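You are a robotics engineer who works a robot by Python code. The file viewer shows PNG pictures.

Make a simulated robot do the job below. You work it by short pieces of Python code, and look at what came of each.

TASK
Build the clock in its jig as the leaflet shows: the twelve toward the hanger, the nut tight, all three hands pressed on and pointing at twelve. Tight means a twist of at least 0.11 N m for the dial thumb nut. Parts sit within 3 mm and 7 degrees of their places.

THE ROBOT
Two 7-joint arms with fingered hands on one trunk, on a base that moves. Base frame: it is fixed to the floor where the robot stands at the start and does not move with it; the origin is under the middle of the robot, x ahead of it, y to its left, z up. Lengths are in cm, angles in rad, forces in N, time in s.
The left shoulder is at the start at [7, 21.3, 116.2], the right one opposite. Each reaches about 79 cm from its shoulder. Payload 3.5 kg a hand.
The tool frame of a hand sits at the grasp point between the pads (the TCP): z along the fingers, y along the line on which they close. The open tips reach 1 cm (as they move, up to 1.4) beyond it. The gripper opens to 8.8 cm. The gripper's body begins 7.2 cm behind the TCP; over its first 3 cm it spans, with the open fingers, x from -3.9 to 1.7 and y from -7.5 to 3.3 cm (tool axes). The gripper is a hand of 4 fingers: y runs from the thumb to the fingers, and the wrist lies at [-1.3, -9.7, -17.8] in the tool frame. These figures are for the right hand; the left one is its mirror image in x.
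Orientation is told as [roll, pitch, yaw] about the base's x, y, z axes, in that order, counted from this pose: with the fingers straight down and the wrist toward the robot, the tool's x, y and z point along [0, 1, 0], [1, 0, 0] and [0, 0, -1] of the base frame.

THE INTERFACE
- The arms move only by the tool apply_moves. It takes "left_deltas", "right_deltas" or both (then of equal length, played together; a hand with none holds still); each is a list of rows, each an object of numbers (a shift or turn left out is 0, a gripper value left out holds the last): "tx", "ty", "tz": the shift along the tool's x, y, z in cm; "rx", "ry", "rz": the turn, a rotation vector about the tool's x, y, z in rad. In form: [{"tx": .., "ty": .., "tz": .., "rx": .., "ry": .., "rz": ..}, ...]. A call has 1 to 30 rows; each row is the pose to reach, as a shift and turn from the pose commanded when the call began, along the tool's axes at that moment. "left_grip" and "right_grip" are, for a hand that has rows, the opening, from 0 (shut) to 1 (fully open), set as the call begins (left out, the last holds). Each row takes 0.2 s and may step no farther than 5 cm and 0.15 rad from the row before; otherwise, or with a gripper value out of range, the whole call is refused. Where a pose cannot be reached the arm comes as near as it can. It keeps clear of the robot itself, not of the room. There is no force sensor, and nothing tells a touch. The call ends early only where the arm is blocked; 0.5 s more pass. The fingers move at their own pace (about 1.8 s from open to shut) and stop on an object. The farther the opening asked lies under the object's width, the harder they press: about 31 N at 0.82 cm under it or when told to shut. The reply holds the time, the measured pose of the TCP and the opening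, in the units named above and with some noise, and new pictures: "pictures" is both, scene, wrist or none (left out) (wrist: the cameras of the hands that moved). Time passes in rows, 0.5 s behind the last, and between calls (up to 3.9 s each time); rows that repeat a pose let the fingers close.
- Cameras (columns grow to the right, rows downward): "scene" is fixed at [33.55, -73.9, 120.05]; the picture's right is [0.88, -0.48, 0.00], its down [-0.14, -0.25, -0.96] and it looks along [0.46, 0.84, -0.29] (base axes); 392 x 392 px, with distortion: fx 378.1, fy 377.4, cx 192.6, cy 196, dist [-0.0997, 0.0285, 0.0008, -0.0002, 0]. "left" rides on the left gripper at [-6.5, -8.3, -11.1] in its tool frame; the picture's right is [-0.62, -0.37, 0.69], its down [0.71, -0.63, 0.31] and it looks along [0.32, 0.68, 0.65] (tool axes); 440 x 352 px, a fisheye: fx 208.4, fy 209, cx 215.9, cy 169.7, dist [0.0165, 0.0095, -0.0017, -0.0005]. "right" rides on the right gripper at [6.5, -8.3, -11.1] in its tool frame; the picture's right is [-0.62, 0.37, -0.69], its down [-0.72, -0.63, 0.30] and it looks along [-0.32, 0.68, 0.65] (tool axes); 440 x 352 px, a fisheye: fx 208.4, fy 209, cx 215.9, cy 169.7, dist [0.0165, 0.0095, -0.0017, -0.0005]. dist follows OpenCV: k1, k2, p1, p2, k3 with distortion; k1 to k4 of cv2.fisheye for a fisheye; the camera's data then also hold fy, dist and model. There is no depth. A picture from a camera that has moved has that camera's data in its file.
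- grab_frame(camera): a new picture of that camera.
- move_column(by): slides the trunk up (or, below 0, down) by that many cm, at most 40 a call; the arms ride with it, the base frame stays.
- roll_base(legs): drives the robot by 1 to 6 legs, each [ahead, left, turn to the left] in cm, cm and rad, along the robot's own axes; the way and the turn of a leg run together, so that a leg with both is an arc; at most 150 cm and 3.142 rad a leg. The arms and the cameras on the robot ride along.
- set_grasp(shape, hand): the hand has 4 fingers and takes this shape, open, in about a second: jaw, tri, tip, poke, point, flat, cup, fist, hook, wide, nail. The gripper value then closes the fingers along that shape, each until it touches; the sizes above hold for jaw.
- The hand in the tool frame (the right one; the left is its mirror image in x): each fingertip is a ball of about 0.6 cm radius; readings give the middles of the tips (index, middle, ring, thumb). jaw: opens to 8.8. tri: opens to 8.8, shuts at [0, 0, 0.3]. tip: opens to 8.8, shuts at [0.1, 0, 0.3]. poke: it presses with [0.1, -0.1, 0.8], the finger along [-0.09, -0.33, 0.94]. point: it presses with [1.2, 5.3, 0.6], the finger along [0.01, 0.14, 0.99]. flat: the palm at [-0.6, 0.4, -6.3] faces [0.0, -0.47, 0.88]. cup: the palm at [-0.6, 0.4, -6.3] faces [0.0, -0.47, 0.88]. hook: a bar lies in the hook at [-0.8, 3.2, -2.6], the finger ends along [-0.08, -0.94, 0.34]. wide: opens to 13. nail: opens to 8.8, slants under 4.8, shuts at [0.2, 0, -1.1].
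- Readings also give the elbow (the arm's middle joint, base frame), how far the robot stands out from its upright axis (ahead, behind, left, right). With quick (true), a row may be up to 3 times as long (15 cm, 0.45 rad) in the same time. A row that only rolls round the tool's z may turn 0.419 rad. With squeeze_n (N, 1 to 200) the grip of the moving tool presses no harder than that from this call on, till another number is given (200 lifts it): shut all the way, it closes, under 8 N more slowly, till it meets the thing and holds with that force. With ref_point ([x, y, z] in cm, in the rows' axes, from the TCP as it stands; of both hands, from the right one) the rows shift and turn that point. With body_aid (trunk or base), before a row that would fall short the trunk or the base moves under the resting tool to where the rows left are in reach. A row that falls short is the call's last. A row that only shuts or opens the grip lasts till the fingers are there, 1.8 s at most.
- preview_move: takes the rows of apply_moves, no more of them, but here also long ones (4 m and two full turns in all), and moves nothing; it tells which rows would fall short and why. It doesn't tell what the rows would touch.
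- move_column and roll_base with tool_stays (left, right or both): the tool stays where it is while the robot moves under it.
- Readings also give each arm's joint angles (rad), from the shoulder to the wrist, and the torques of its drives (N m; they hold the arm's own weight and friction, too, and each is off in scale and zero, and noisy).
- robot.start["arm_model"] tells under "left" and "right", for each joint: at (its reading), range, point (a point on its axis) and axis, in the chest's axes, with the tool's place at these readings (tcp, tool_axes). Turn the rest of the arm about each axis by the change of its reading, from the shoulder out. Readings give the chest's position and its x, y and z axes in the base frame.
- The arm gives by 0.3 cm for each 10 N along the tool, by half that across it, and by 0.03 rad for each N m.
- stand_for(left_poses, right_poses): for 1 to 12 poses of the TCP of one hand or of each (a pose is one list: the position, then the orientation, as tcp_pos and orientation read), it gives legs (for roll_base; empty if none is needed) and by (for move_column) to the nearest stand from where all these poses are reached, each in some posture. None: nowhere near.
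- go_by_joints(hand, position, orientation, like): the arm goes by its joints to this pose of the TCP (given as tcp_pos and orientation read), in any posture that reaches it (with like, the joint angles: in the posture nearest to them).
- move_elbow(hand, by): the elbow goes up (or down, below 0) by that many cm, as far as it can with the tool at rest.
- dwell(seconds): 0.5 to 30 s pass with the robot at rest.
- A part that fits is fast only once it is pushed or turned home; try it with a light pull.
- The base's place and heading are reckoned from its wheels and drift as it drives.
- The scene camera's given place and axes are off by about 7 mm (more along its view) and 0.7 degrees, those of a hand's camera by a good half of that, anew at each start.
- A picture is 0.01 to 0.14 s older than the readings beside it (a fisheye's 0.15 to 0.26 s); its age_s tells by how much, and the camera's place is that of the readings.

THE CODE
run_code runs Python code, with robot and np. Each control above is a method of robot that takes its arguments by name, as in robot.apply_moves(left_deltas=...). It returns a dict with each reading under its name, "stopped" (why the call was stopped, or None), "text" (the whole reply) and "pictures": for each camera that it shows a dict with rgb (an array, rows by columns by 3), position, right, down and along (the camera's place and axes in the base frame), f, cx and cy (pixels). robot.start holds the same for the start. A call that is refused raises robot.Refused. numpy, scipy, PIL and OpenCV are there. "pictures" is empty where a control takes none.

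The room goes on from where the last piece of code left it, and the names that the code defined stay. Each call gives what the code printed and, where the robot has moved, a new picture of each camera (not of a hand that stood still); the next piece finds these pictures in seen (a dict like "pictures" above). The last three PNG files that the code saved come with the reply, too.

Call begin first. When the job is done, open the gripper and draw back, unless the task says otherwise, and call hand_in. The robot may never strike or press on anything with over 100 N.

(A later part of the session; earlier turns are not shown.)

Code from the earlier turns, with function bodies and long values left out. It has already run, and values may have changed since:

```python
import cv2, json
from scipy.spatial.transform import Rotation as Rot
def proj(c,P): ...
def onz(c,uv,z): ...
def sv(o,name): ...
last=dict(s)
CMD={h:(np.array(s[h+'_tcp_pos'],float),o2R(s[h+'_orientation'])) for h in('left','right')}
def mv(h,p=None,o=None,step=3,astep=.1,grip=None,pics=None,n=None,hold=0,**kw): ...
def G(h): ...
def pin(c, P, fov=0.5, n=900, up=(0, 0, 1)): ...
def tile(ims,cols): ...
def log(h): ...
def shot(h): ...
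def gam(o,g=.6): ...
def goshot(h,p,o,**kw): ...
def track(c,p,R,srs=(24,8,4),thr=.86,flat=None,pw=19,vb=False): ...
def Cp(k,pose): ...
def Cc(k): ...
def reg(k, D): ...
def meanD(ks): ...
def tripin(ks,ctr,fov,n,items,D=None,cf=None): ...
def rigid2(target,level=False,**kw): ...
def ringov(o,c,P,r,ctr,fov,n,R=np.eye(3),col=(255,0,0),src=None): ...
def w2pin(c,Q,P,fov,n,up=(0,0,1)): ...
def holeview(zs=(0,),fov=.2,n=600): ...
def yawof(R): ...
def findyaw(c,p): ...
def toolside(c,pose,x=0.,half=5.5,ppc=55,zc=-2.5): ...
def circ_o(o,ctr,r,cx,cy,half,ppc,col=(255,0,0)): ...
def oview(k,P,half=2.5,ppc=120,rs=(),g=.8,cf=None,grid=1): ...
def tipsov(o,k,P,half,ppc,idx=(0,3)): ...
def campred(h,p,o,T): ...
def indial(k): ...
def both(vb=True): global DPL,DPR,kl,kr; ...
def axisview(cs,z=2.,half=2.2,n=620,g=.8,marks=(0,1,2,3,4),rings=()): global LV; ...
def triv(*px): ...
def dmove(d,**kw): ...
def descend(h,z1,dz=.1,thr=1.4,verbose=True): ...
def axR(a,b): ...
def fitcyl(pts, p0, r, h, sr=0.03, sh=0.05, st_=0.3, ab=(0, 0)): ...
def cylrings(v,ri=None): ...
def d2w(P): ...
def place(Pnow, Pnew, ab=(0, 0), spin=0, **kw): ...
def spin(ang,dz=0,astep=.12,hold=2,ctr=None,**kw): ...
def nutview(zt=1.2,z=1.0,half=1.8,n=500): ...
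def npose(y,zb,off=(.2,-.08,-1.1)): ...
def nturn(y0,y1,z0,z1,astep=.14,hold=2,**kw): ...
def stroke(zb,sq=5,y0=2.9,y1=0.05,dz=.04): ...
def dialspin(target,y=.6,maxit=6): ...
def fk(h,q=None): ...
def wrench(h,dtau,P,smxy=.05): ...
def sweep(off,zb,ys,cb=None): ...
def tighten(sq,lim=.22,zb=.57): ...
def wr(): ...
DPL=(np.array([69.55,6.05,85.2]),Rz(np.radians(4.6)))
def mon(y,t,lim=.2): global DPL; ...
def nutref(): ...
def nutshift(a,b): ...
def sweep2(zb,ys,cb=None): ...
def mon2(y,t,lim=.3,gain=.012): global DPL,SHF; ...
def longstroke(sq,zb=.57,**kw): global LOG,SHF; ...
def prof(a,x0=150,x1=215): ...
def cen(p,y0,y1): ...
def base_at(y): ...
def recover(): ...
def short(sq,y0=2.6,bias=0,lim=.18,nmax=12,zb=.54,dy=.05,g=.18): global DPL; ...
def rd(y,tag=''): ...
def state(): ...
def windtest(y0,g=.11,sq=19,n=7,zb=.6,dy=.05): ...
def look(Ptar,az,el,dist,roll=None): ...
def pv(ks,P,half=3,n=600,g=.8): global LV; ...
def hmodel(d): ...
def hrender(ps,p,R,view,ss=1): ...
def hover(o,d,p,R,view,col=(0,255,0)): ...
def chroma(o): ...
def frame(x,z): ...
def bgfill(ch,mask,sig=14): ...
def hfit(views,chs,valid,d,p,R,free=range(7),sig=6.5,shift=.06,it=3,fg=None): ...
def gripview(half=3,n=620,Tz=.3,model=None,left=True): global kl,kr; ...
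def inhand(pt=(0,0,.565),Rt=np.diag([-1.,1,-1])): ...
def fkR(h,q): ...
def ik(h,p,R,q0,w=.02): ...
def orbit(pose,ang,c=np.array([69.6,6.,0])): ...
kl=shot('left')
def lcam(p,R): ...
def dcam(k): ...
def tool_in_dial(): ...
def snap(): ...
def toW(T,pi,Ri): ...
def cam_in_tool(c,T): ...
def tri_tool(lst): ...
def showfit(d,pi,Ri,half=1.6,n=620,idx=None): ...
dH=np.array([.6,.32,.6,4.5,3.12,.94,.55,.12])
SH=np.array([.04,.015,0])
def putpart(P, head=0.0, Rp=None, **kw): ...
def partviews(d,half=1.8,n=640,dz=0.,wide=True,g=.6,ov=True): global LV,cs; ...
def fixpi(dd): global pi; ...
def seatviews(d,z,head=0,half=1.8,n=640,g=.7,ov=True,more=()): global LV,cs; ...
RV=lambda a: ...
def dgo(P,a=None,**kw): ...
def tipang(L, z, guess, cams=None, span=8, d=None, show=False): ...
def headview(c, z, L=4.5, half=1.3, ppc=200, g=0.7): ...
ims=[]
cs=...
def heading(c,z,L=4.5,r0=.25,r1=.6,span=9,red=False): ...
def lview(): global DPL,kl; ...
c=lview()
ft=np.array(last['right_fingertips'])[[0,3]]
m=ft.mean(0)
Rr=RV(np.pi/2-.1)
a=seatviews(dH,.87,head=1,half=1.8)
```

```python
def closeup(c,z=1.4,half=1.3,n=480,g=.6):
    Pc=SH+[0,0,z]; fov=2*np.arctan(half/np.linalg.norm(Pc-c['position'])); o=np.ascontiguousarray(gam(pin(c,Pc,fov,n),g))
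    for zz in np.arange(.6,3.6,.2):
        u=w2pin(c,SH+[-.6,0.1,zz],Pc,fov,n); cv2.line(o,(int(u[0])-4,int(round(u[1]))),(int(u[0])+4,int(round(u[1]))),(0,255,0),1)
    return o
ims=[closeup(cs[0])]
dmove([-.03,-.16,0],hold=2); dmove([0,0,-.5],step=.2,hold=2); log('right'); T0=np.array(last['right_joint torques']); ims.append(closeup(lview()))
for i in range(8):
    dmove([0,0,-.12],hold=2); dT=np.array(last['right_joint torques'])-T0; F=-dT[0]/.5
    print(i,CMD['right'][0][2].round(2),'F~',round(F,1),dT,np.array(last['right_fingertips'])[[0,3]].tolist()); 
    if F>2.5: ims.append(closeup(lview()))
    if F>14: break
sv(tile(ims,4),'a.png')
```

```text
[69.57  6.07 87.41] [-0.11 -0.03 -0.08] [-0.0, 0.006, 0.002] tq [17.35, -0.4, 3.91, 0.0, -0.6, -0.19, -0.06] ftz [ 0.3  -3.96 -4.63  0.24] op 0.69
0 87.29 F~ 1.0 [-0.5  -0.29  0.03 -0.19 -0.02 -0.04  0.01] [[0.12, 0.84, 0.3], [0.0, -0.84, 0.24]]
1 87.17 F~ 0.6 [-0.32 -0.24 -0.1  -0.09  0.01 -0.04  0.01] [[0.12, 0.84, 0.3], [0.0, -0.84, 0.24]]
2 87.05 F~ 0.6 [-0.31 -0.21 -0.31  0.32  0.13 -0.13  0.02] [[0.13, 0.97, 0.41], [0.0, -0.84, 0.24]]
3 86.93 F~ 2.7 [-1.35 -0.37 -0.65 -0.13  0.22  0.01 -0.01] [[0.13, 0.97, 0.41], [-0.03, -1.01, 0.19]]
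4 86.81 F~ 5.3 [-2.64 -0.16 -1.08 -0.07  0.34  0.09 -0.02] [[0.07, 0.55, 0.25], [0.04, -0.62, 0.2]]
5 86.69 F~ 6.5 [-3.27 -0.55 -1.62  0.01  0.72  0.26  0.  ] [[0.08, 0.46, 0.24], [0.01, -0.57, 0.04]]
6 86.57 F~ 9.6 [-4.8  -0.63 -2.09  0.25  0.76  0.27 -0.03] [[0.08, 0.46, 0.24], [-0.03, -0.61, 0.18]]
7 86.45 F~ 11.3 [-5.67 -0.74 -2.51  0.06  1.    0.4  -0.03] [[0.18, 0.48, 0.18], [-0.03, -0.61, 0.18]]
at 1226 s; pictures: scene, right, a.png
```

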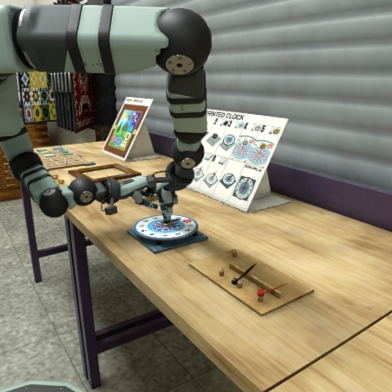

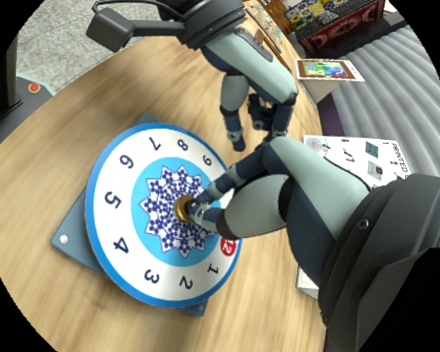

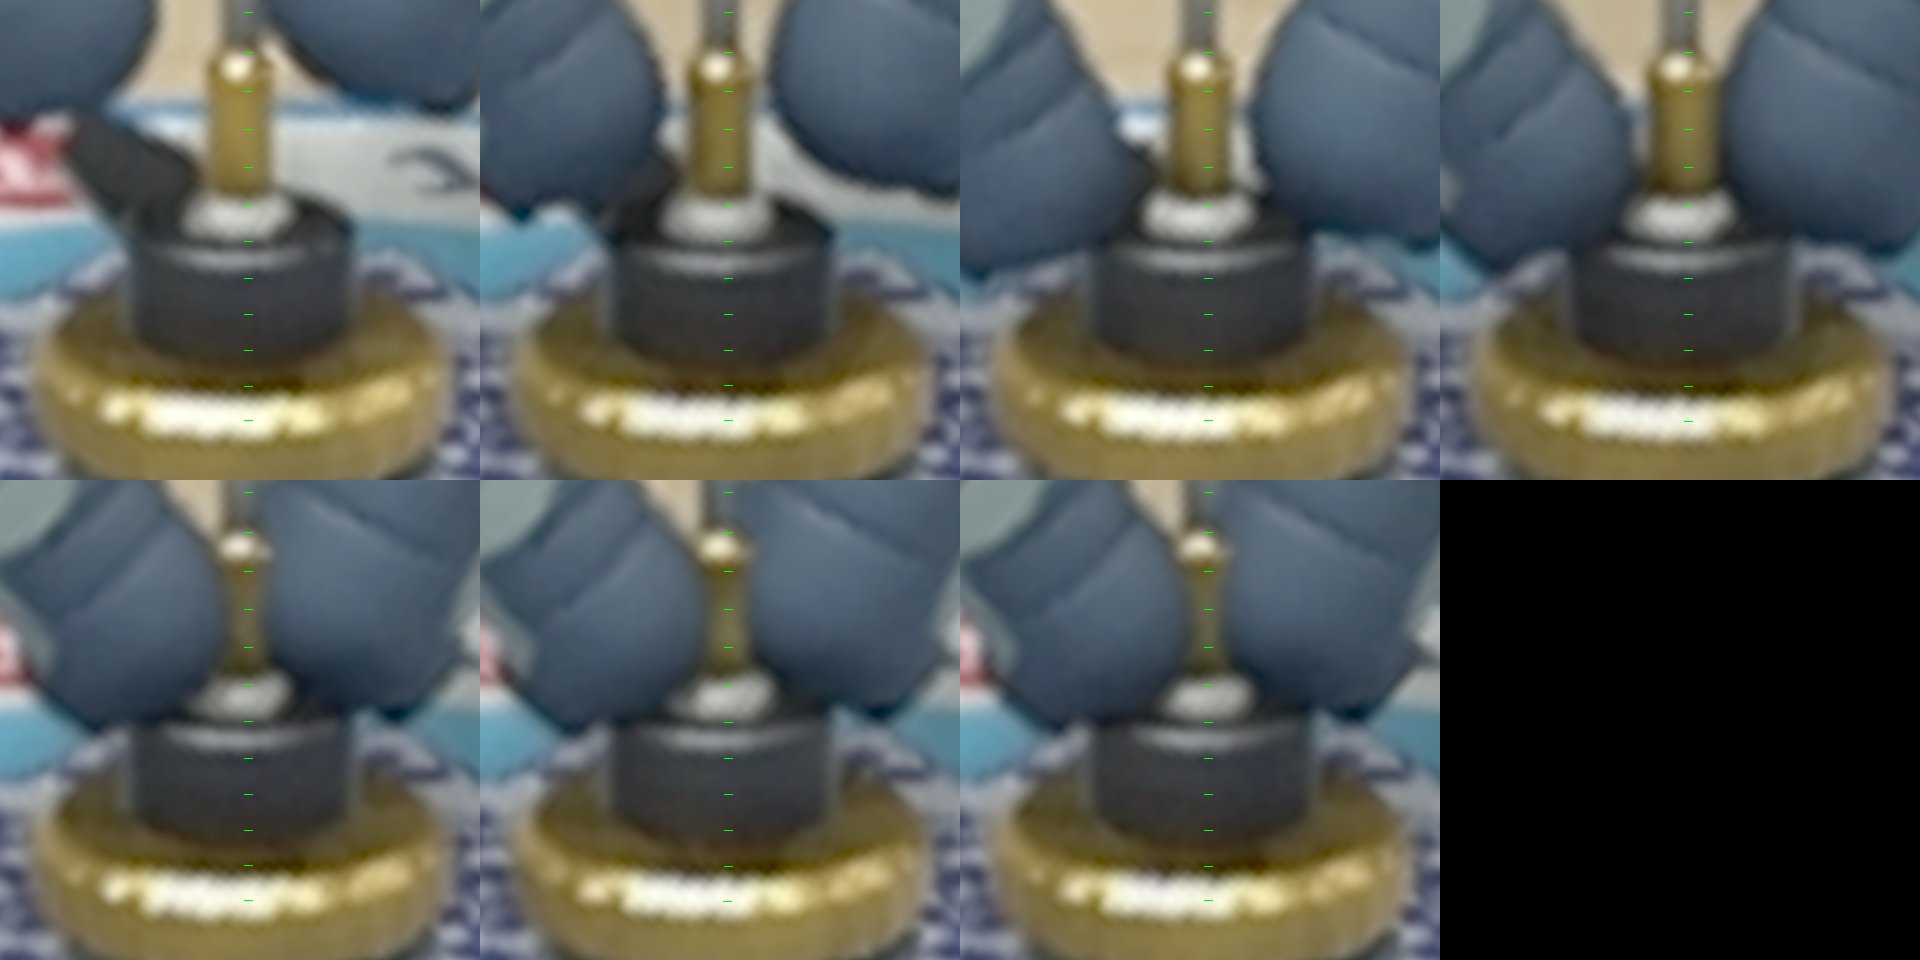

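```python
ims=[ims[0],ims[-1]]
for i in range(8):
    dmove([0,0,-.12],hold=2); dT=np.array(last['right_joint torques'])-T0; F=-dT[0]/.5
    c=lview(); print(i,CMD['right'][0][2].round(2),'F~',round(F,1),dT,np.array(last['right_fingertips'])[[0,3]].tolist(),DPL[0],np.degrees(Rot.from_matrix(DPL[1]).as_euler('xyz'))); 
    ims.append(closeup(c))
    if F>21 or abs(DPL[1][2,2])<.9995: break
sv(tile(ims,4),'a.png')
```

```text
0 86.33 F~ 12.5 [-6.24 -0.5  -2.86  0.48  1.15  0.31 -0.03] [[0.18, 0.48, 0.18], [-0.03, -0.61, 0.18]] [69.42  5.85 84.96] [-0.33 -0.3   3.87]
1 86.21 F~ 14.3 [-7.17 -0.63 -3.35 -0.17  1.28  0.67 -0.06] [[0.05, 0.48, 0.24], [-0.03, -0.61, 0.18]] [69.44  5.83 84.95] [-0.32 -0.3   3.87]
2 86.09 F~ 16.6 [-8.3  -0.61 -3.79 -0.12  1.49  0.97 -0.07] [[0.05, 0.48, 0.24], [-0.06, -0.77, 0.2]] [69.48  5.88 84.92] [-0.34 -0.25  3.88]
3 85.97 F~ 19.4 [-9.71 -0.89 -4.31 -1.36  1.62  1.35 -0.14] [[0.04, 0.44, 0.21], [0.01, -0.65, 0.21]] [69.47  5.84 84.94] [-0.33 -0.28  3.88]
4 85.85 F~ 19.8 [-9.91 -0.67 -4.21 -0.66  1.63  1.25 -0.12] [[0.04, 0.44, 0.21], [-0.02, -0.69, 0.07]] [69.47  5.86 84.92] [-0.32 -0.26  3.89]
5 85.73 F~ 21.3 [-10.65  -0.76  -4.81  -0.27   1.9    1.11  -0.12] [[0.04, 0.44, 0.21], [-0.02, -0.69, 0.07]] [69.47  5.85 84.92] [-0.32 -0.27  3.88]
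at 1231 s; pictures: scene, right, a.png
```

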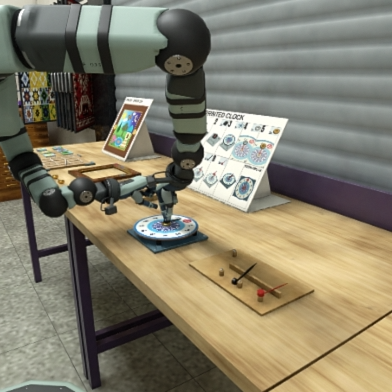

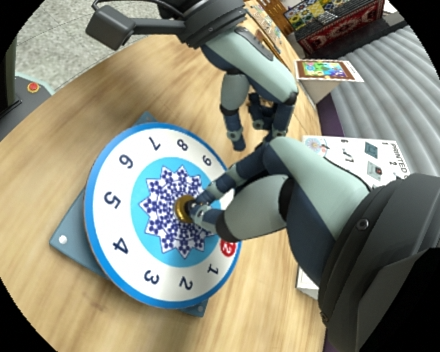

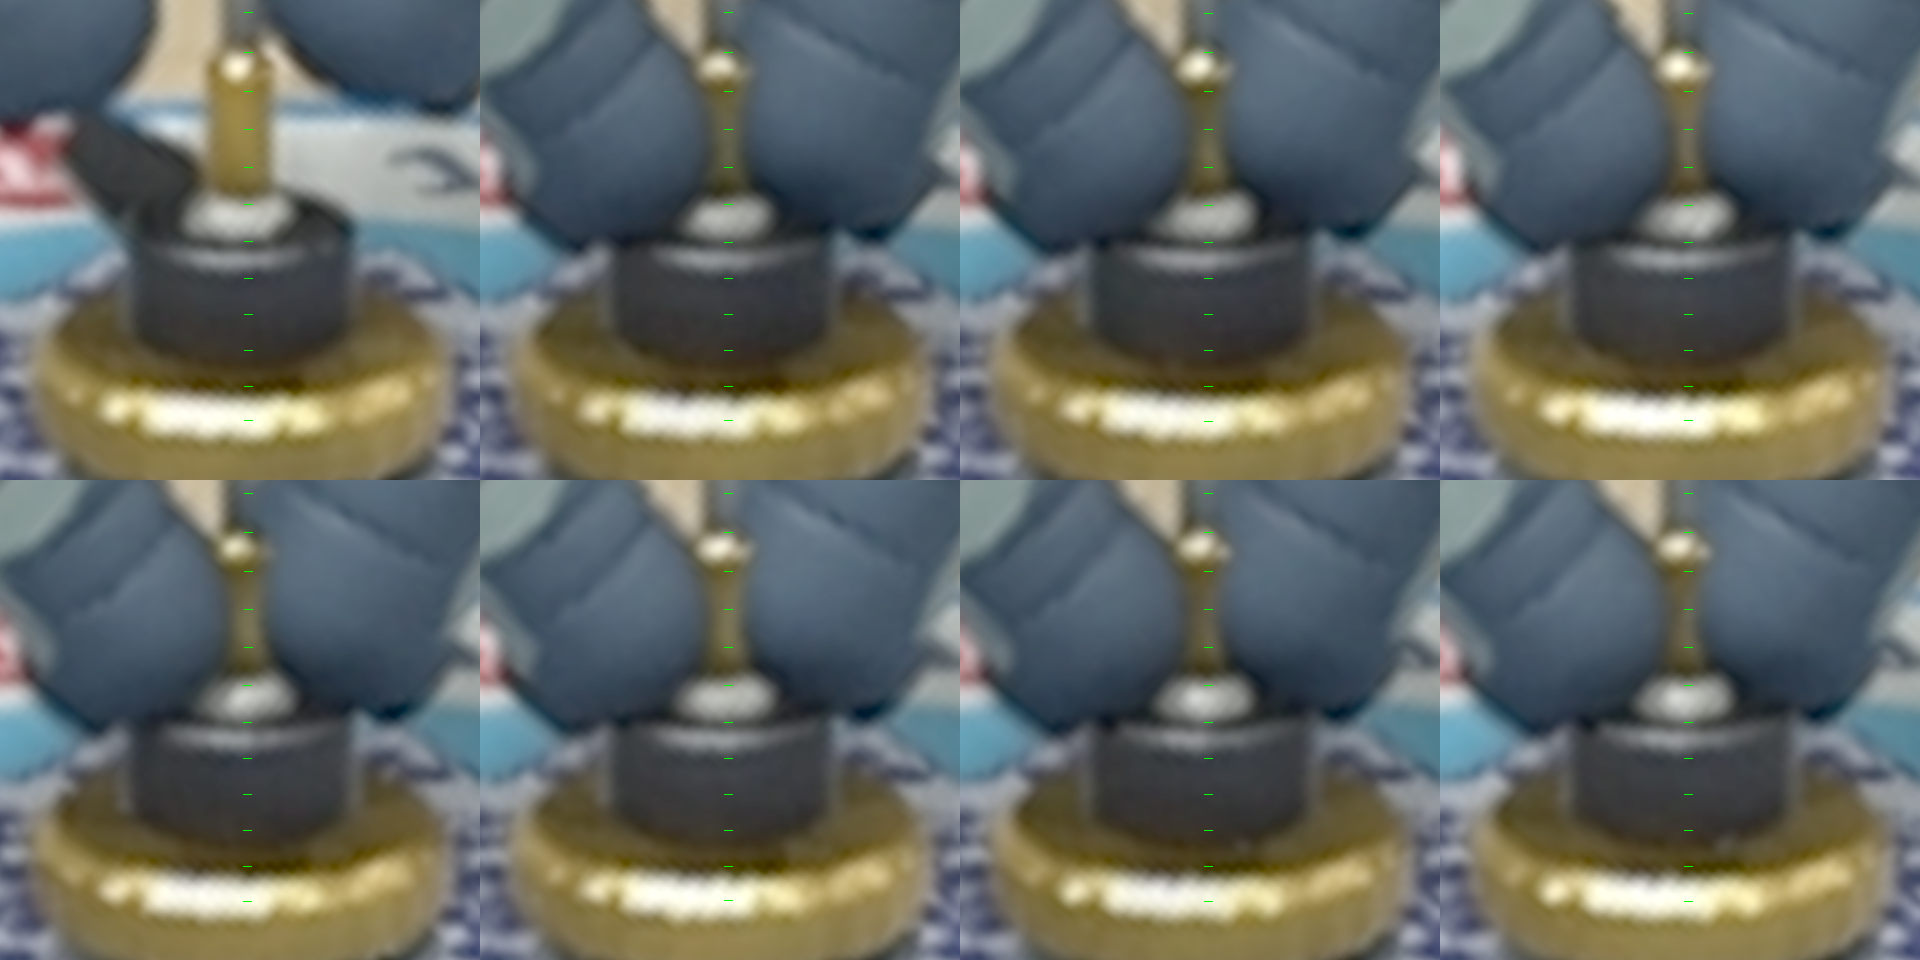

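```python
mv('right',CMD['right'][0]+[0,0,1.1],step=.2,hold=1); print(np.array(last['right_joint torques'])-T0)
mv('right',grip=.28,hold=5); dmove([0,0,2.5],step=.6,hold=3)
a=seatviews(dH,.87,head=1,half=1.8); print(heading(cs[0],.97))
sv(tile([ims[0],closeup(cs[0]),cv2.resize(a[2],(480,480))],3),'a.png')
```

```text
[-2.46  0.23 -1.28  1.1   0.59 -0.19  0.03]
dial [69.4   5.88 85.04] [-0.31 -0.29  3.86]
0.28
at 1237 s; pictures: scene, right, a.png
```

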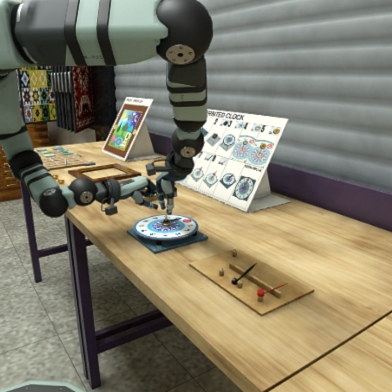

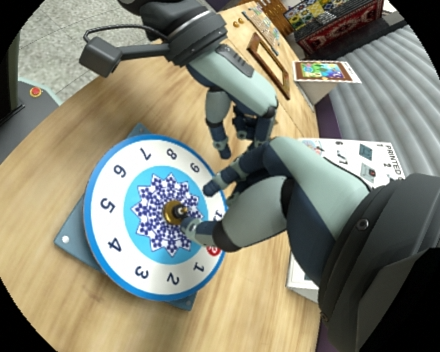

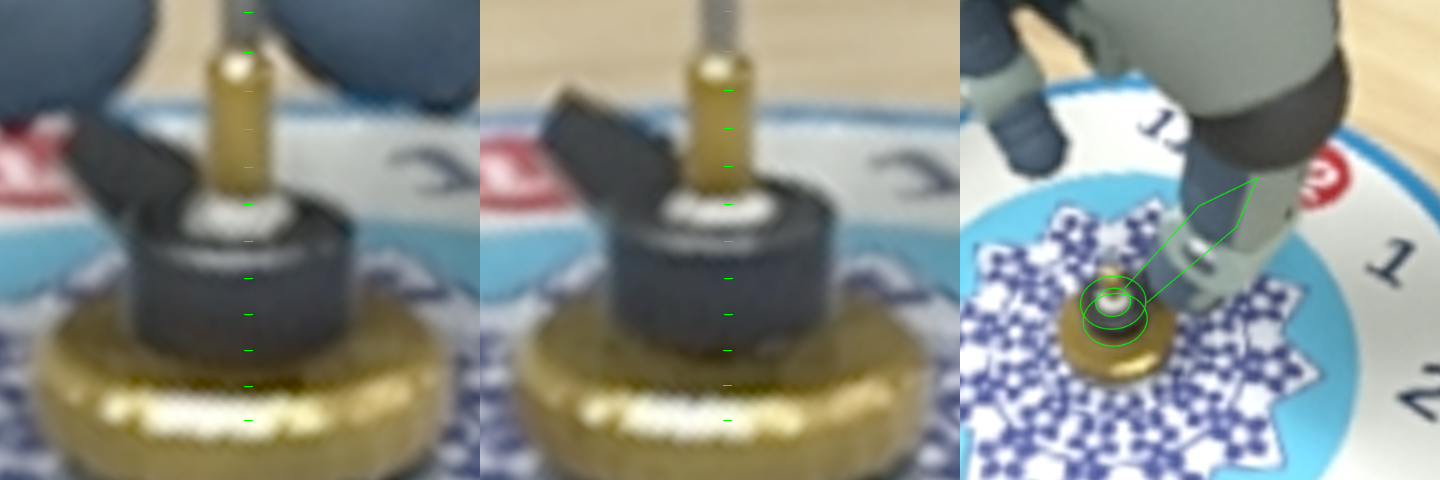

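```python
ims=[closeup(lview())]
dgo([SH[0]+.05,SH[1]+.0,1.8],np.pi/2-.1,step=.5,hold=3); log('right'); cs=both(vb=False); print(tool_in_dial()[0]); ims.append(closeup(cs[0],half=2.2))
mv('right',grip=0,hold=8,squeeze_n=2.5); log('right'); c=lview(); ims.append(closeup(c)); print(DPL[0],np.array(last['right_fingertips'])[[0,3]].tolist())
sv(tile(ims,3),'a.png')
```

```text
[69.61  6.26 86.65] [-0.27 -0.   -0.14] [0.001, 0.002, 0.003] tq [17.08, -0.65, 4.01, 0.02, -0.62, -0.25, -0.05] ftz [ 0.44 -4.02 -4.66  0.16] op 2.58
[0.1  0.15 1.75]
[69.61  6.26 86.65] [-0.26 -0.01 -0.12] [0.001, 0.002, 0.003] tq [16.84, -0.53, 3.79, 0.23, -0.57, -0.32, -0.05] ftz [ 0.34 -4.32 -4.93  0.22] op 0.72
[69.39  5.76 85.03] [[0.11, 0.76, 0.34], [-0.03, -1.48, 0.22]]
at 1242 s; pictures: scene, right, a.png
```

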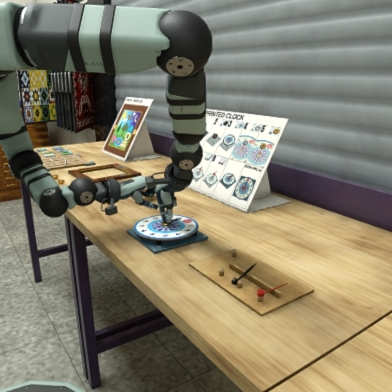

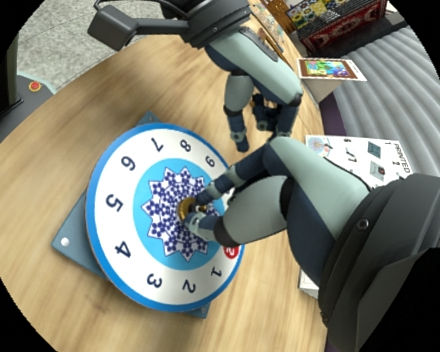

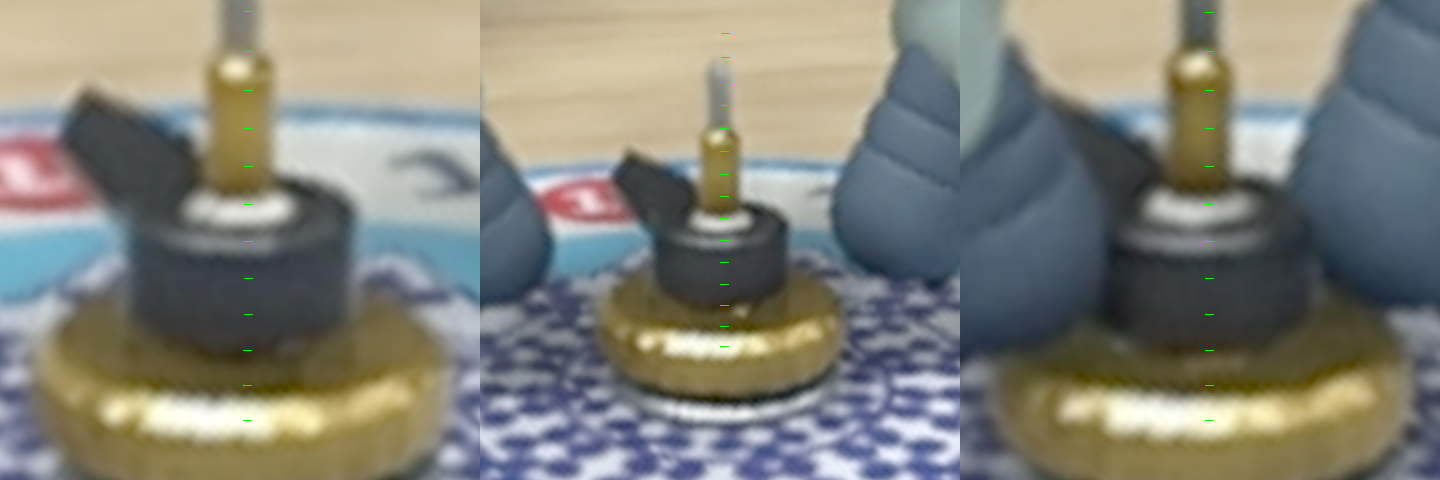

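```python
ims=[ims[-1]]; T0=np.array(last['right_joint torques']); print(np.degrees(Rot.from_matrix(DPL[1]).as_euler('xyz')))
for i in range(3):
    dmove([0,0,.13],hold=3); c=lview(); ims.append(closeup(c)); print(DPL[0],np.degrees(Rot.from_matrix(DPL[1]).as_euler('xyz')),np.array(last['right_joint torques'])-T0,last['right_opening'])
sv(tile(ims,4),'a.png')
```

```text
[-0.31 -0.31  3.88]
[69.39  5.76 85.02] [-0.3  -0.31  3.9 ] [ 0.46  0.14  0.17 -0.27 -0.05  0.05 -0.02] 0.69
[69.44  5.75 85.06] [ 0.38 -0.25  4.12] [ 1.33  0.28  0.36 -0.24 -0.15  0.02 -0.01] 0.66
[69.4   5.78 85.23] [ 0.42 -1.31  4.87] [ 1.1   0.03  0.4  -0.19 -0.19  0.01  0.  ] 0.65
at 1244 s; pictures: scene, right, a.png
```

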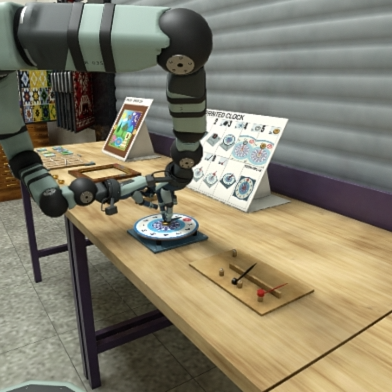

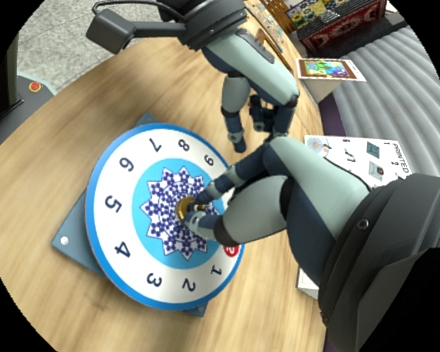

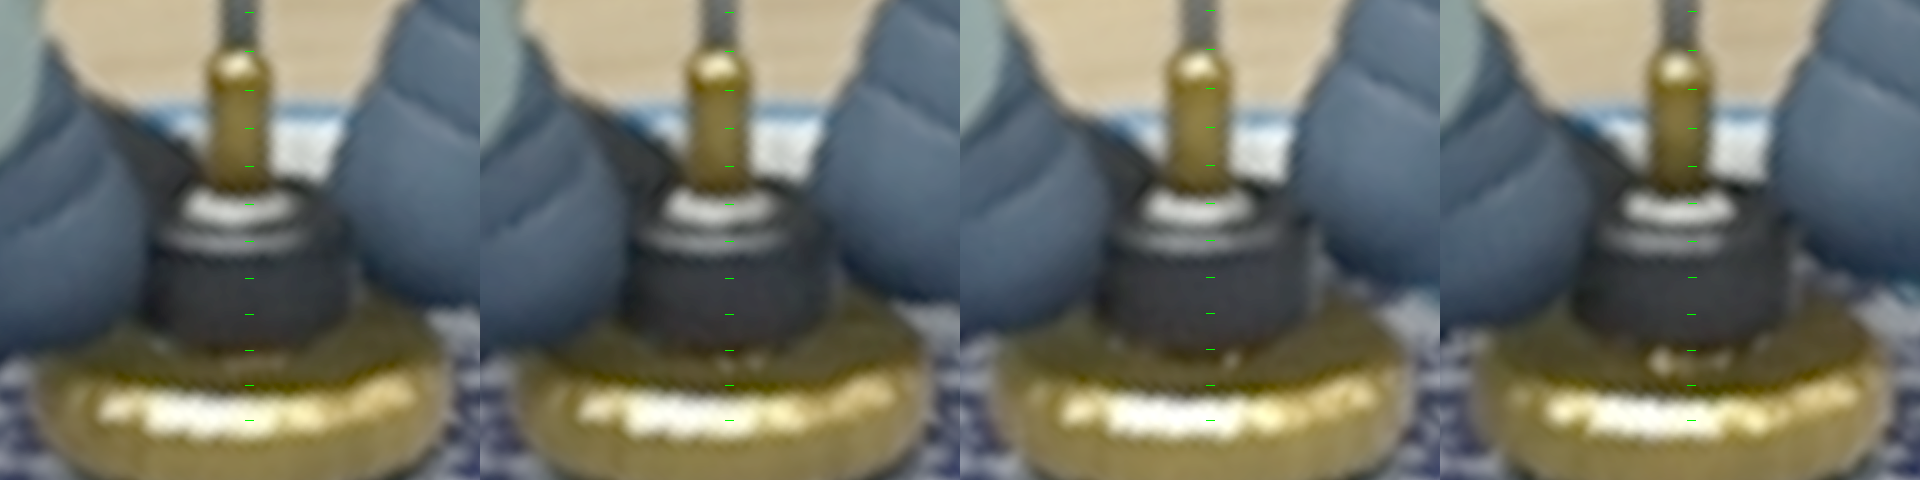

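```python
dmove([0,0,-.37],step=.1,hold=3); c=lview(); print(DPL[0],np.degrees(Rot.from_matrix(DPL[1]).as_euler('xyz')))
mv('right',grip=.28,hold=8); dmove([0,0,3.2],step=.6,hold=3); log('right')
a=seatviews(dH,.95,head=0,half=1.8); print(heading(cs[0],1.05,span=15))
sv(tile([closeup(cs[0]),cv2.resize(headview(cs[0],1.05),(480,480)),cv2.resize(a[2],(480,480))],3),'a.png')
```

```text
[69.4   5.83 85.03] [-0.3  -0.31  4.24]
[69.61  6.28 89.87] [-0.07 -0.13 -0.03] [0.001, 0.002, 0.003] tq [16.65, -1.02, 4.0, -0.33, -0.65, -0.21, -0.07] ftz [ 0.25 -3.98 -4.7   0.23] op 2.71
dial [69.41  5.83 85.03] [-0.31 -0.31  4.23]
1.08
at 1251 s; pictures: scene, right, a.png
```

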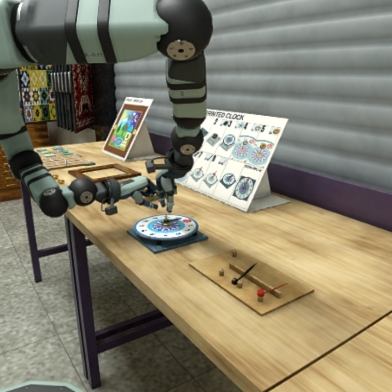

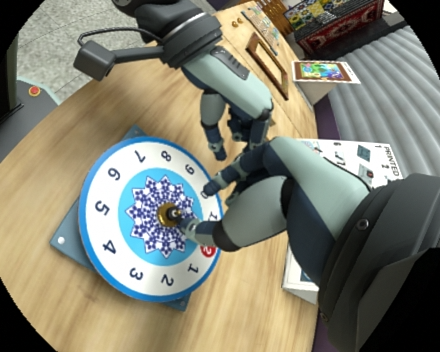

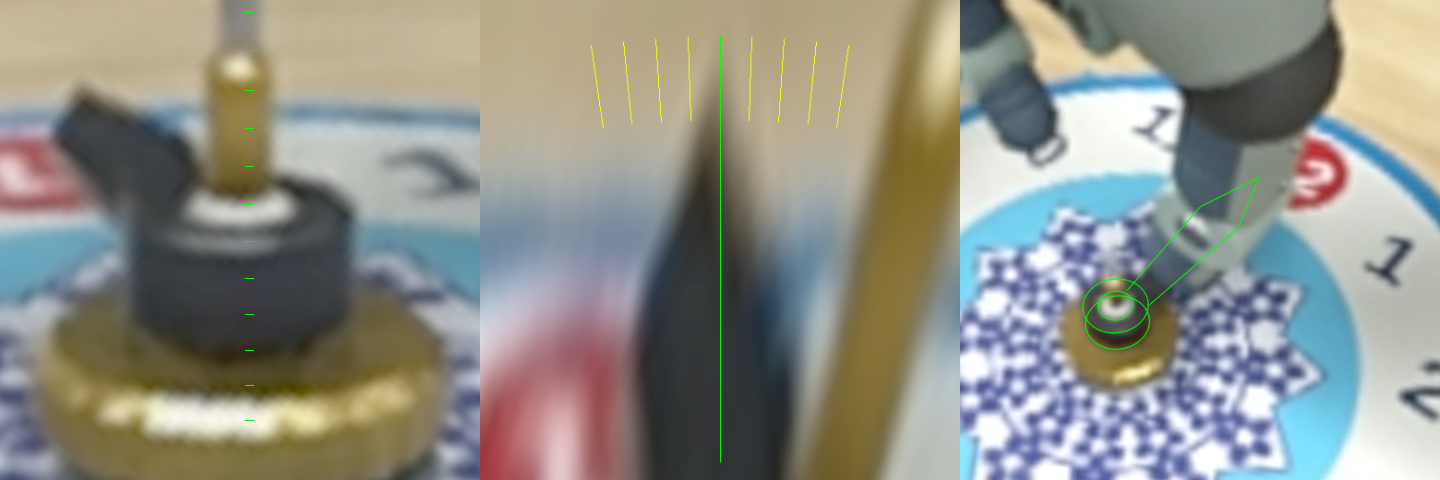

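```python
mv('right',[70,0,92],[0,0,1.6],step=2)
Pm=np.array([73.8,-21.6,84.])
km=[]
for yaw,off,z in [(1.76,(-2,-1),89),(1.76,(4,5.5),89),(1.76,(1,-4),88.5),(.3,(3,3),89),(-.3,(0,1),89)]:
    k=goshot('right',[Pm[0]+off[0],Pm[1]+off[1],z],[0,0,yaw])
    if k is not None: km.append(k); print(Cc(k)['position'],k['q'])
ims=pv(km,Pm,4.2,640,g=1); VM=list(LV)
sv(tile([gam(o,.8) for o in ims],3),'a.png')
sv(oview(km[-1],np.array([64,-12,82.1]),half=14,ppc=30,grid=2),'b.png')
```

```text
[ 67.03 -32.17 100.76] [1.838, 0.864, 0.442, 1.269, 0.34, -0.997, -2.569]
[ 73.03 -25.67 100.76] [1.7, 0.667, 0.588, 1.082, 0.291, -1.028, -2.402]
[ 70.03 -35.17 100.26] [1.696, 0.782, 0.44, 0.977, 0.209, -1.182, -2.512]
[ 66.76 -14.92 100.76] [1.625, 1.168, 0.955, 1.777, 0.374, 0.253, -1.388]
[ 67.6  -11.89 100.76] [1.627, 1.157, 0.977, 1.953, 0.656, 0.719, -0.686]
at 1264 s; pictures: scene, right, a.png, b.png
```

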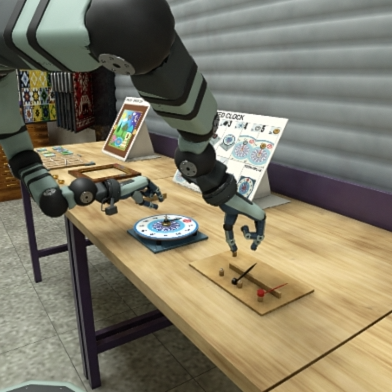

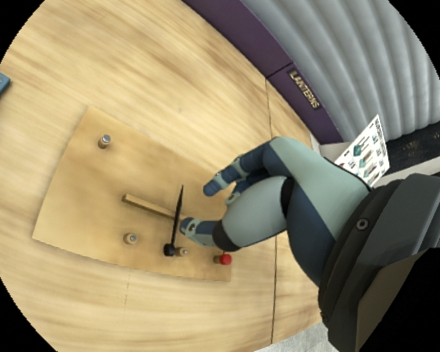

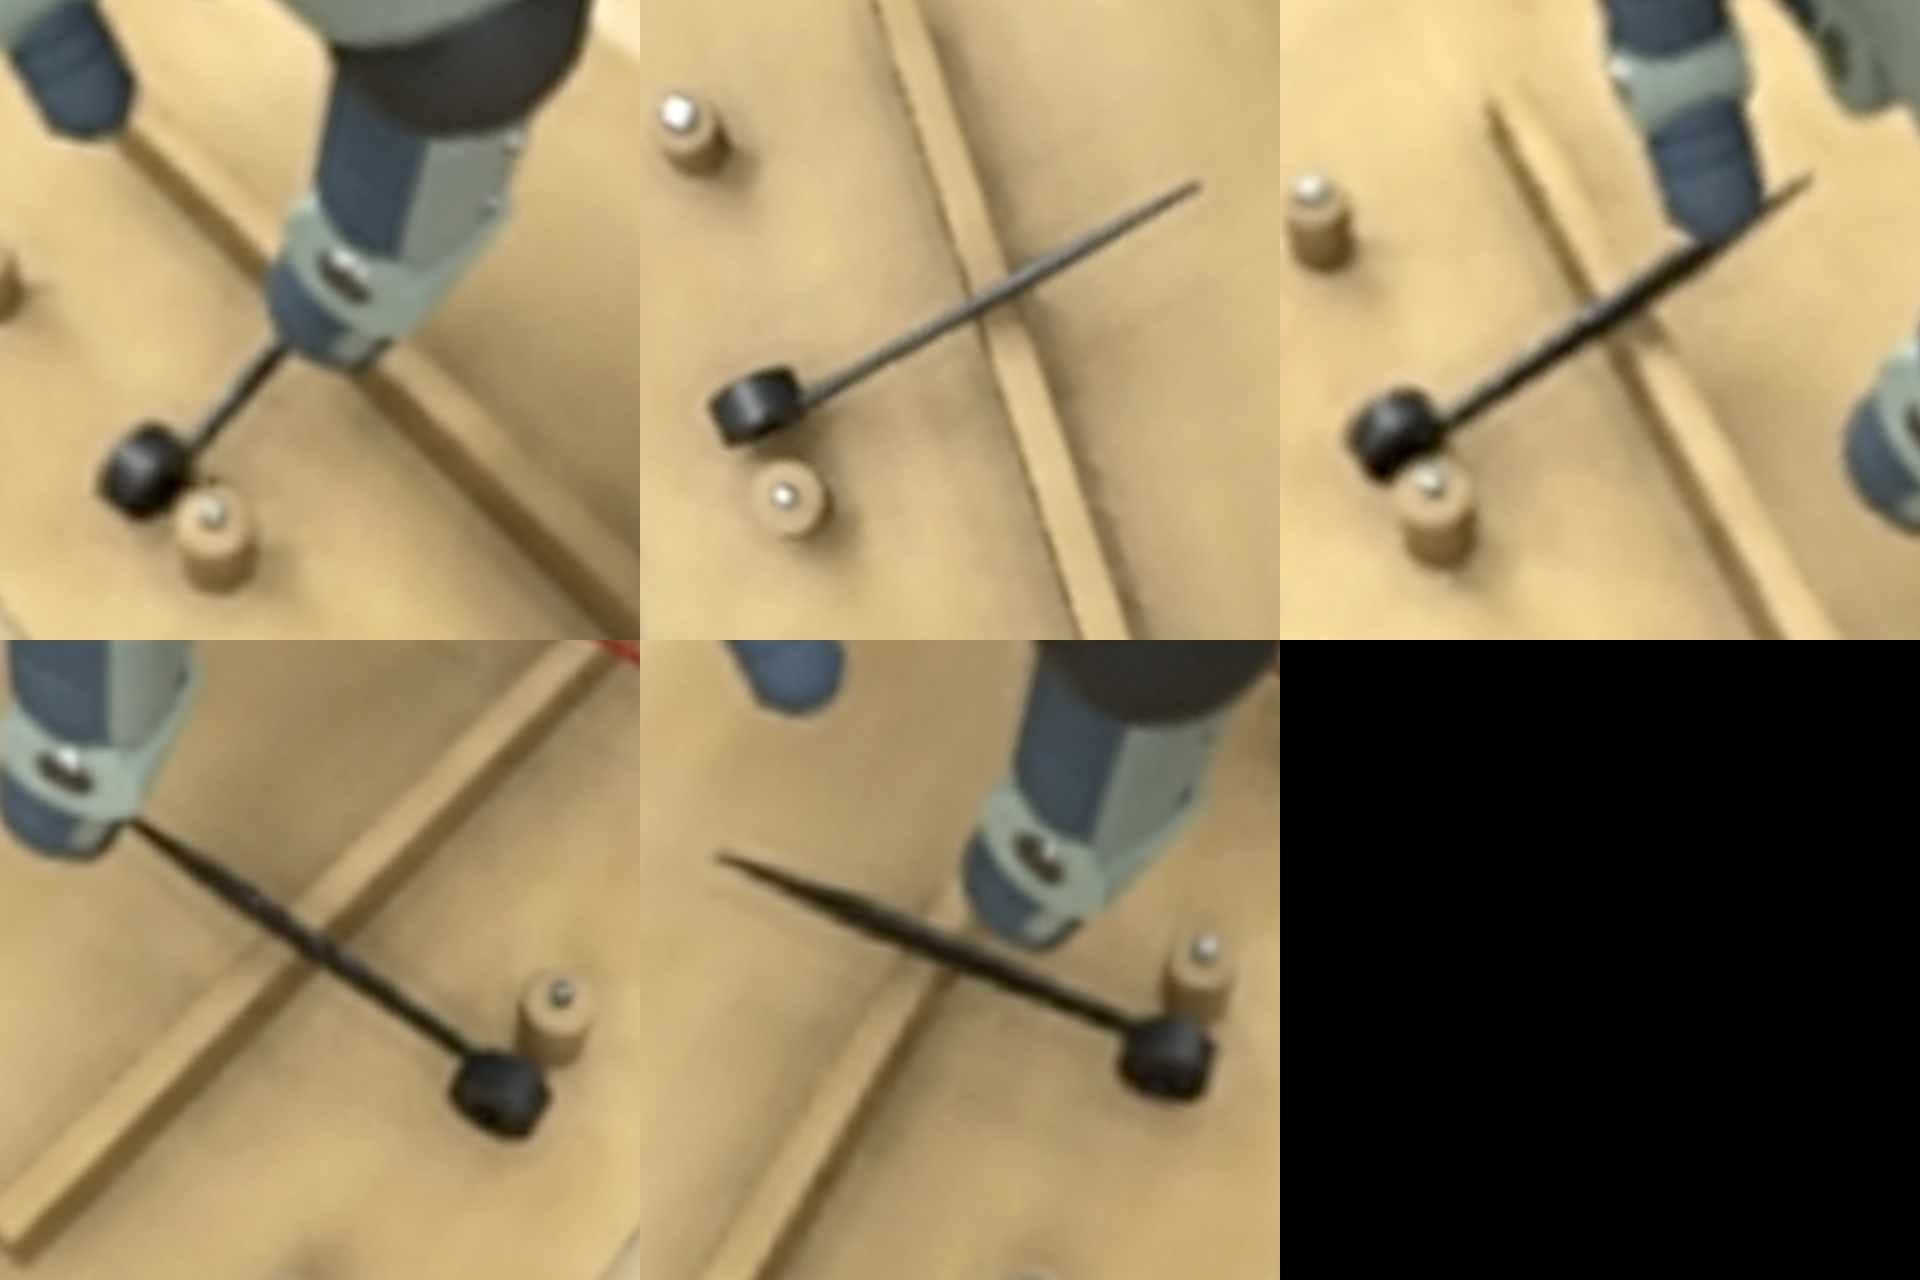

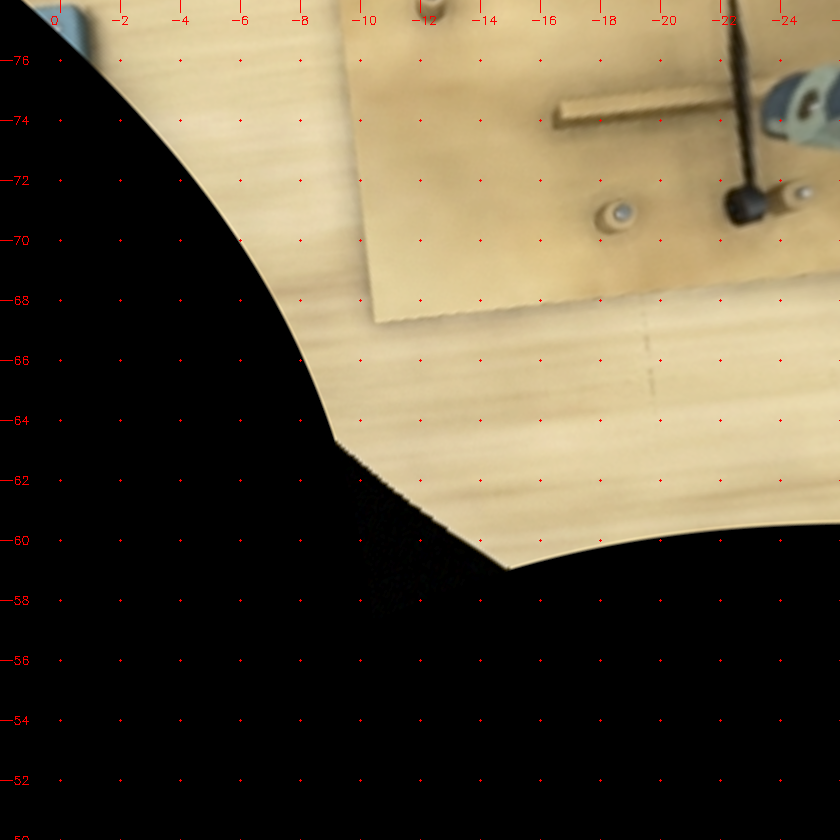

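```python
LV=VM
hubm,e=triv((144,471),(117,406),(115,436),None,None); print('hub',hubm,e)
print(triv(None,None,None,(499,455),(527,417)))
tipm,e=triv(None,(561,184),(533,176),None,None); print('tip',tipm,e); print(triv(None,(561,184),(533,176),None,(75,214)))
root,e=triv((190,450),(163,398),(165,423),None,None); print('root',root,e)
print('pin',triv((210,513),(144,495),(150,483),None,None))
sc=G('scene'); print([onz(sc,u,82.1) for u in [(100,238),(170,300),(250,378)]])
ax=(tipm-root)/np.linalg.norm(tipm-root); print(ax,np.degrees(np.arctan2(ax[1],ax[0])),np.degrees(np.arcsin(ax[2])))
dM=np.array([.55,.22,.62,6.6,4.6,.62,.36,.12])
zM=np.array([-ax[1],ax[0],0]); zM/=np.linalg.norm(zM); RM=frame(ax,zM); pM=hubm-zM*.31
chs=[chroma(o) for o in ims]; valid=[np.ones((640,640),bool) for _ in ims]
valid[0][:365,:]=False; valid[0][490:,185:]=False; valid[1][465:,:]=False; valid[2][:250,:490]=False; valid[2][465:,135:]=False; valid[2][:150]=False; valid[3][:,:150]=False; valid[3][:385,530:]=False; valid[4][:315,300:]=False; valid[4][:340,540:]=False
dM,pM,RM,sh=hfit(VM,chs,valid,dM,pM,RM,free=[0,2,3,4,5,6,7],it=1,sig=5,shift=.04); print(sh)
sv(tile([hover(gam(o,.8).copy(),dM,pM,RM,v) for o,v in zip(ims,VM)],3),'a.png')
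```

```text
hub [ 70.91 -22.04  83.19] [1.1, 0.4, 0.7]
(array([ 70.94, -22.09,  83.46]), [0.4, 0.4])
tip [ 77.09 -20.62  84.84] [0.4, 0.3]
(array([ 77.03, -20.71,  84.97]), [0.9, 0.3, 0.4])
root [ 71.56 -22.07  83.23] [0.7, 0.3, 0.5]
pin (array([ 71.15, -23.39,  83.86]), [1.1, 0.5, 0.7])
[array([55.14, 14.89, 82.1 ]), array([ 58.59, -19.39,  82.1 ]), array([ 59.72, -42.07,  82.1 ])]
[0.93 0.24 0.27] 14.725107006274703 15.709598312766031
rms 0.133 p [ 71.02 -22.41  83.23] x [0.93 0.25 0.27] z [-0.26  0.96 -0.01] d [0.59 0.22 0.58 6.43 4.39 0.63 0.35 0.1 ]
[[-0.08 -0.09]
 [-0.02 -0.06]
 [-0.03  0.01]
 [-0.01 -0.07]
 [ 0.02  0.01]]
at 1264 s; pictures: a.png
```

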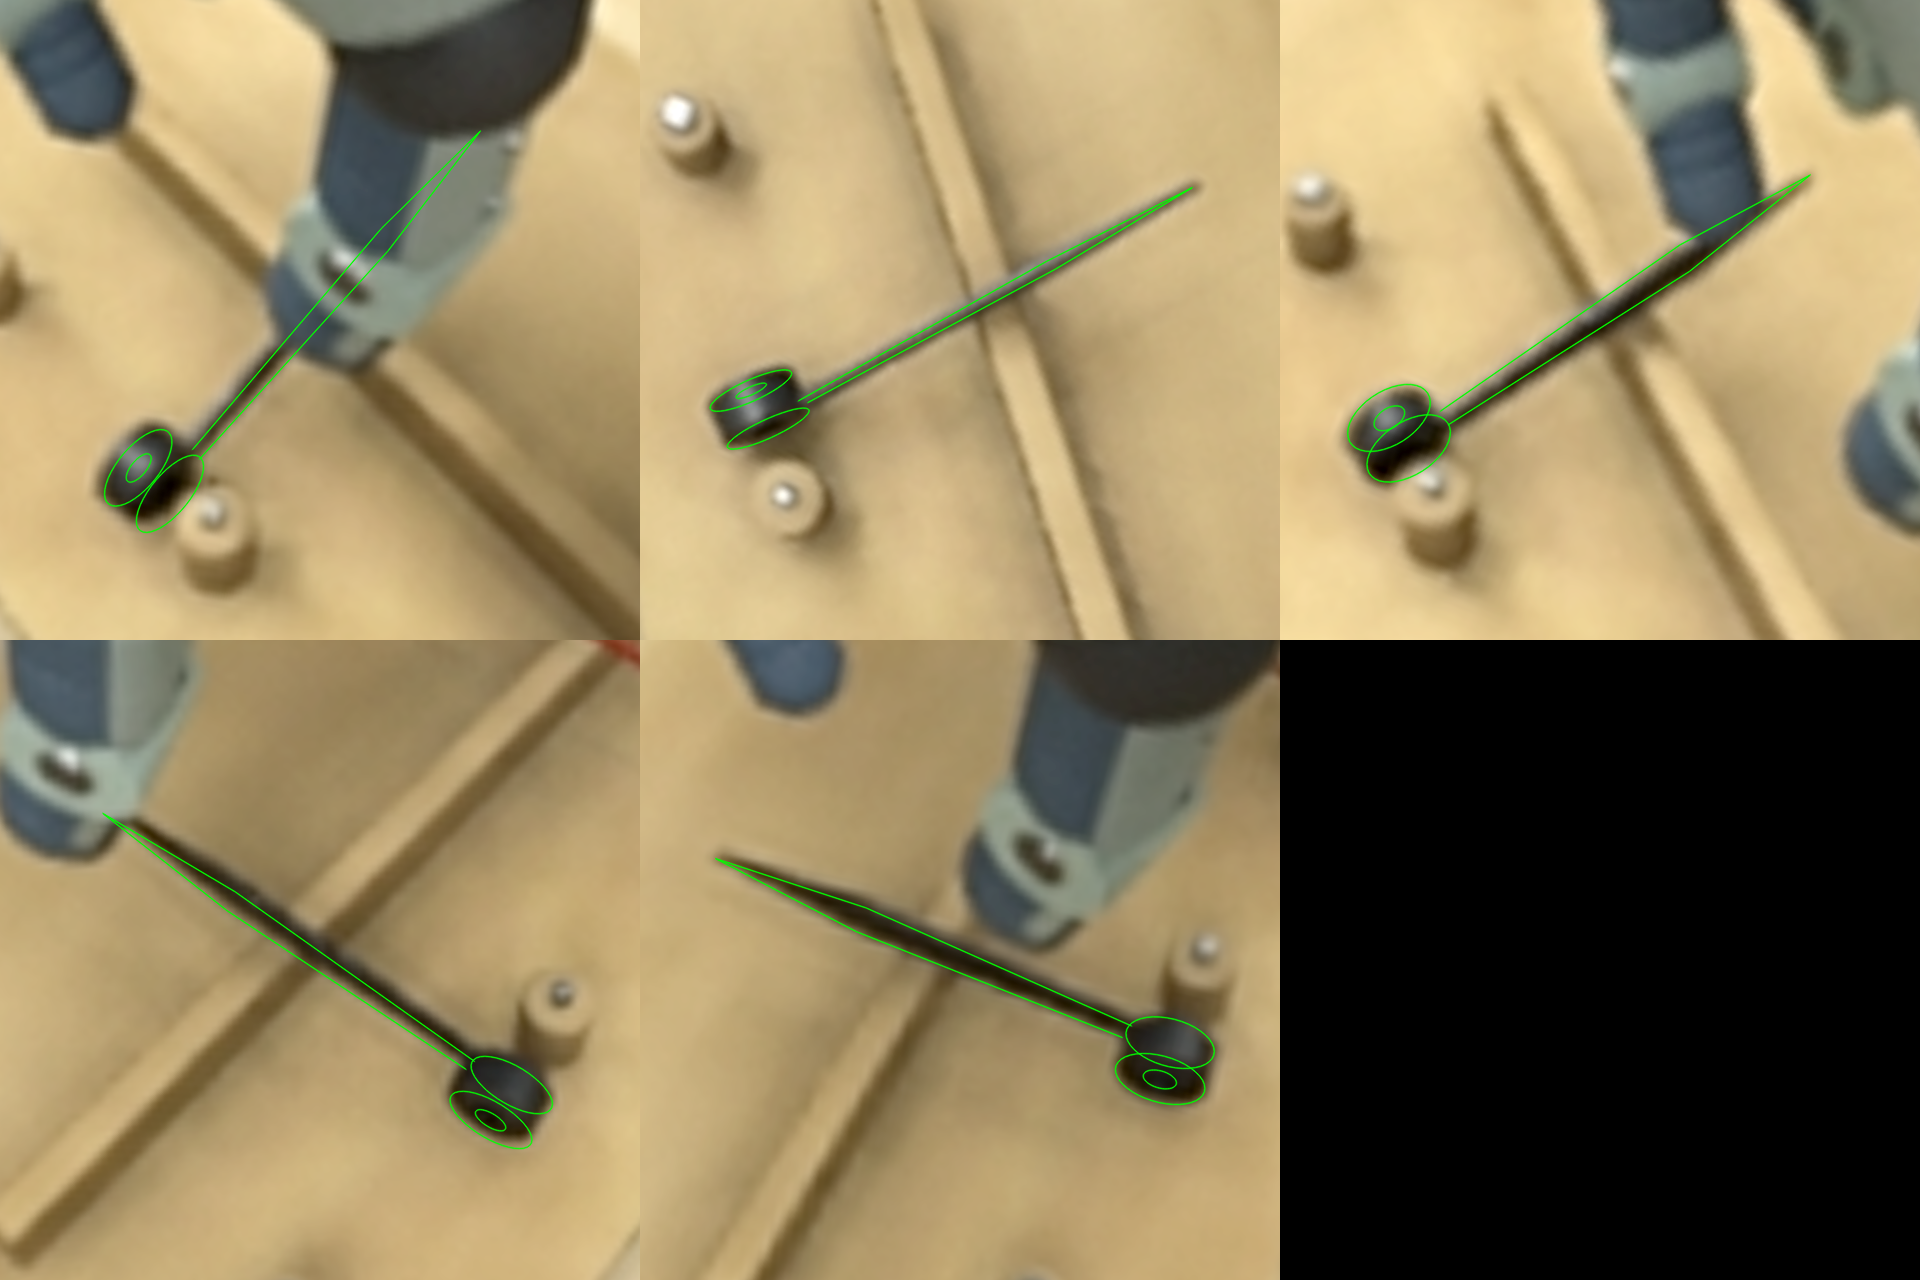

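```python
dM=np.array([.6,.22,.6,6.47,4.45,.64,.36,.12])
pM=np.array([71.0,-22.34,83.2]); RM=frame([.93,.25,.27],[-.26,.96,0])
Pp=pM+RM@[4.6,0,.06]; print(Pp); yawM=np.arctan2(RM[1,2],RM[0,2]); print(yawM)
mv('right',Pp+[0,0,4.5],[0,0,yawM],grip=.2,hold=4); ft=np.array(last['right_fingertips'])[[0,3]]; print(ft)
mv('right',Pp+[0,0,1.6],step=1,hold=3); log('right')
a=gripview(half=4,model=(dM,pM,RM),left=False)
mv('right',Pp+[0,0,.28],step=.4,hold=4); log('right')
b=gripview(half=4,model=(dM,pM,RM),left=False); sc=G('scene')
sv(tile(a+b+[pin(sc,Pp,.11,620)],3),'a.png')
```

```text
[ 75.26 -21.12  84.44]
1.8352847093441291
[[ 0.    1.4   0.3 ]
 [ 0.03 -1.52  0.2 ]]
[ 75.26 -21.12  86.04] [-0.13 -0.31  0.3 ] [-0.005, 0.004, -0.003] tq [18.74, -0.26, 2.17, -3.2, -0.21, -0.48, -0.07] ftz [ 0.3  -3.98 -4.53  0.2 ] op 1.93
[ 75.26 -21.12  84.72] [-0.03  0.01  0.12] [-0.005, 0.004, -0.005] tq [18.32, -0.13, 2.07, -3.39, -0.23, -0.51, -0.06] ftz [ 0.3  -3.98 -4.53  0.2 ] op 1.93
at 1273 s; pictures: scene, right, a.png
```

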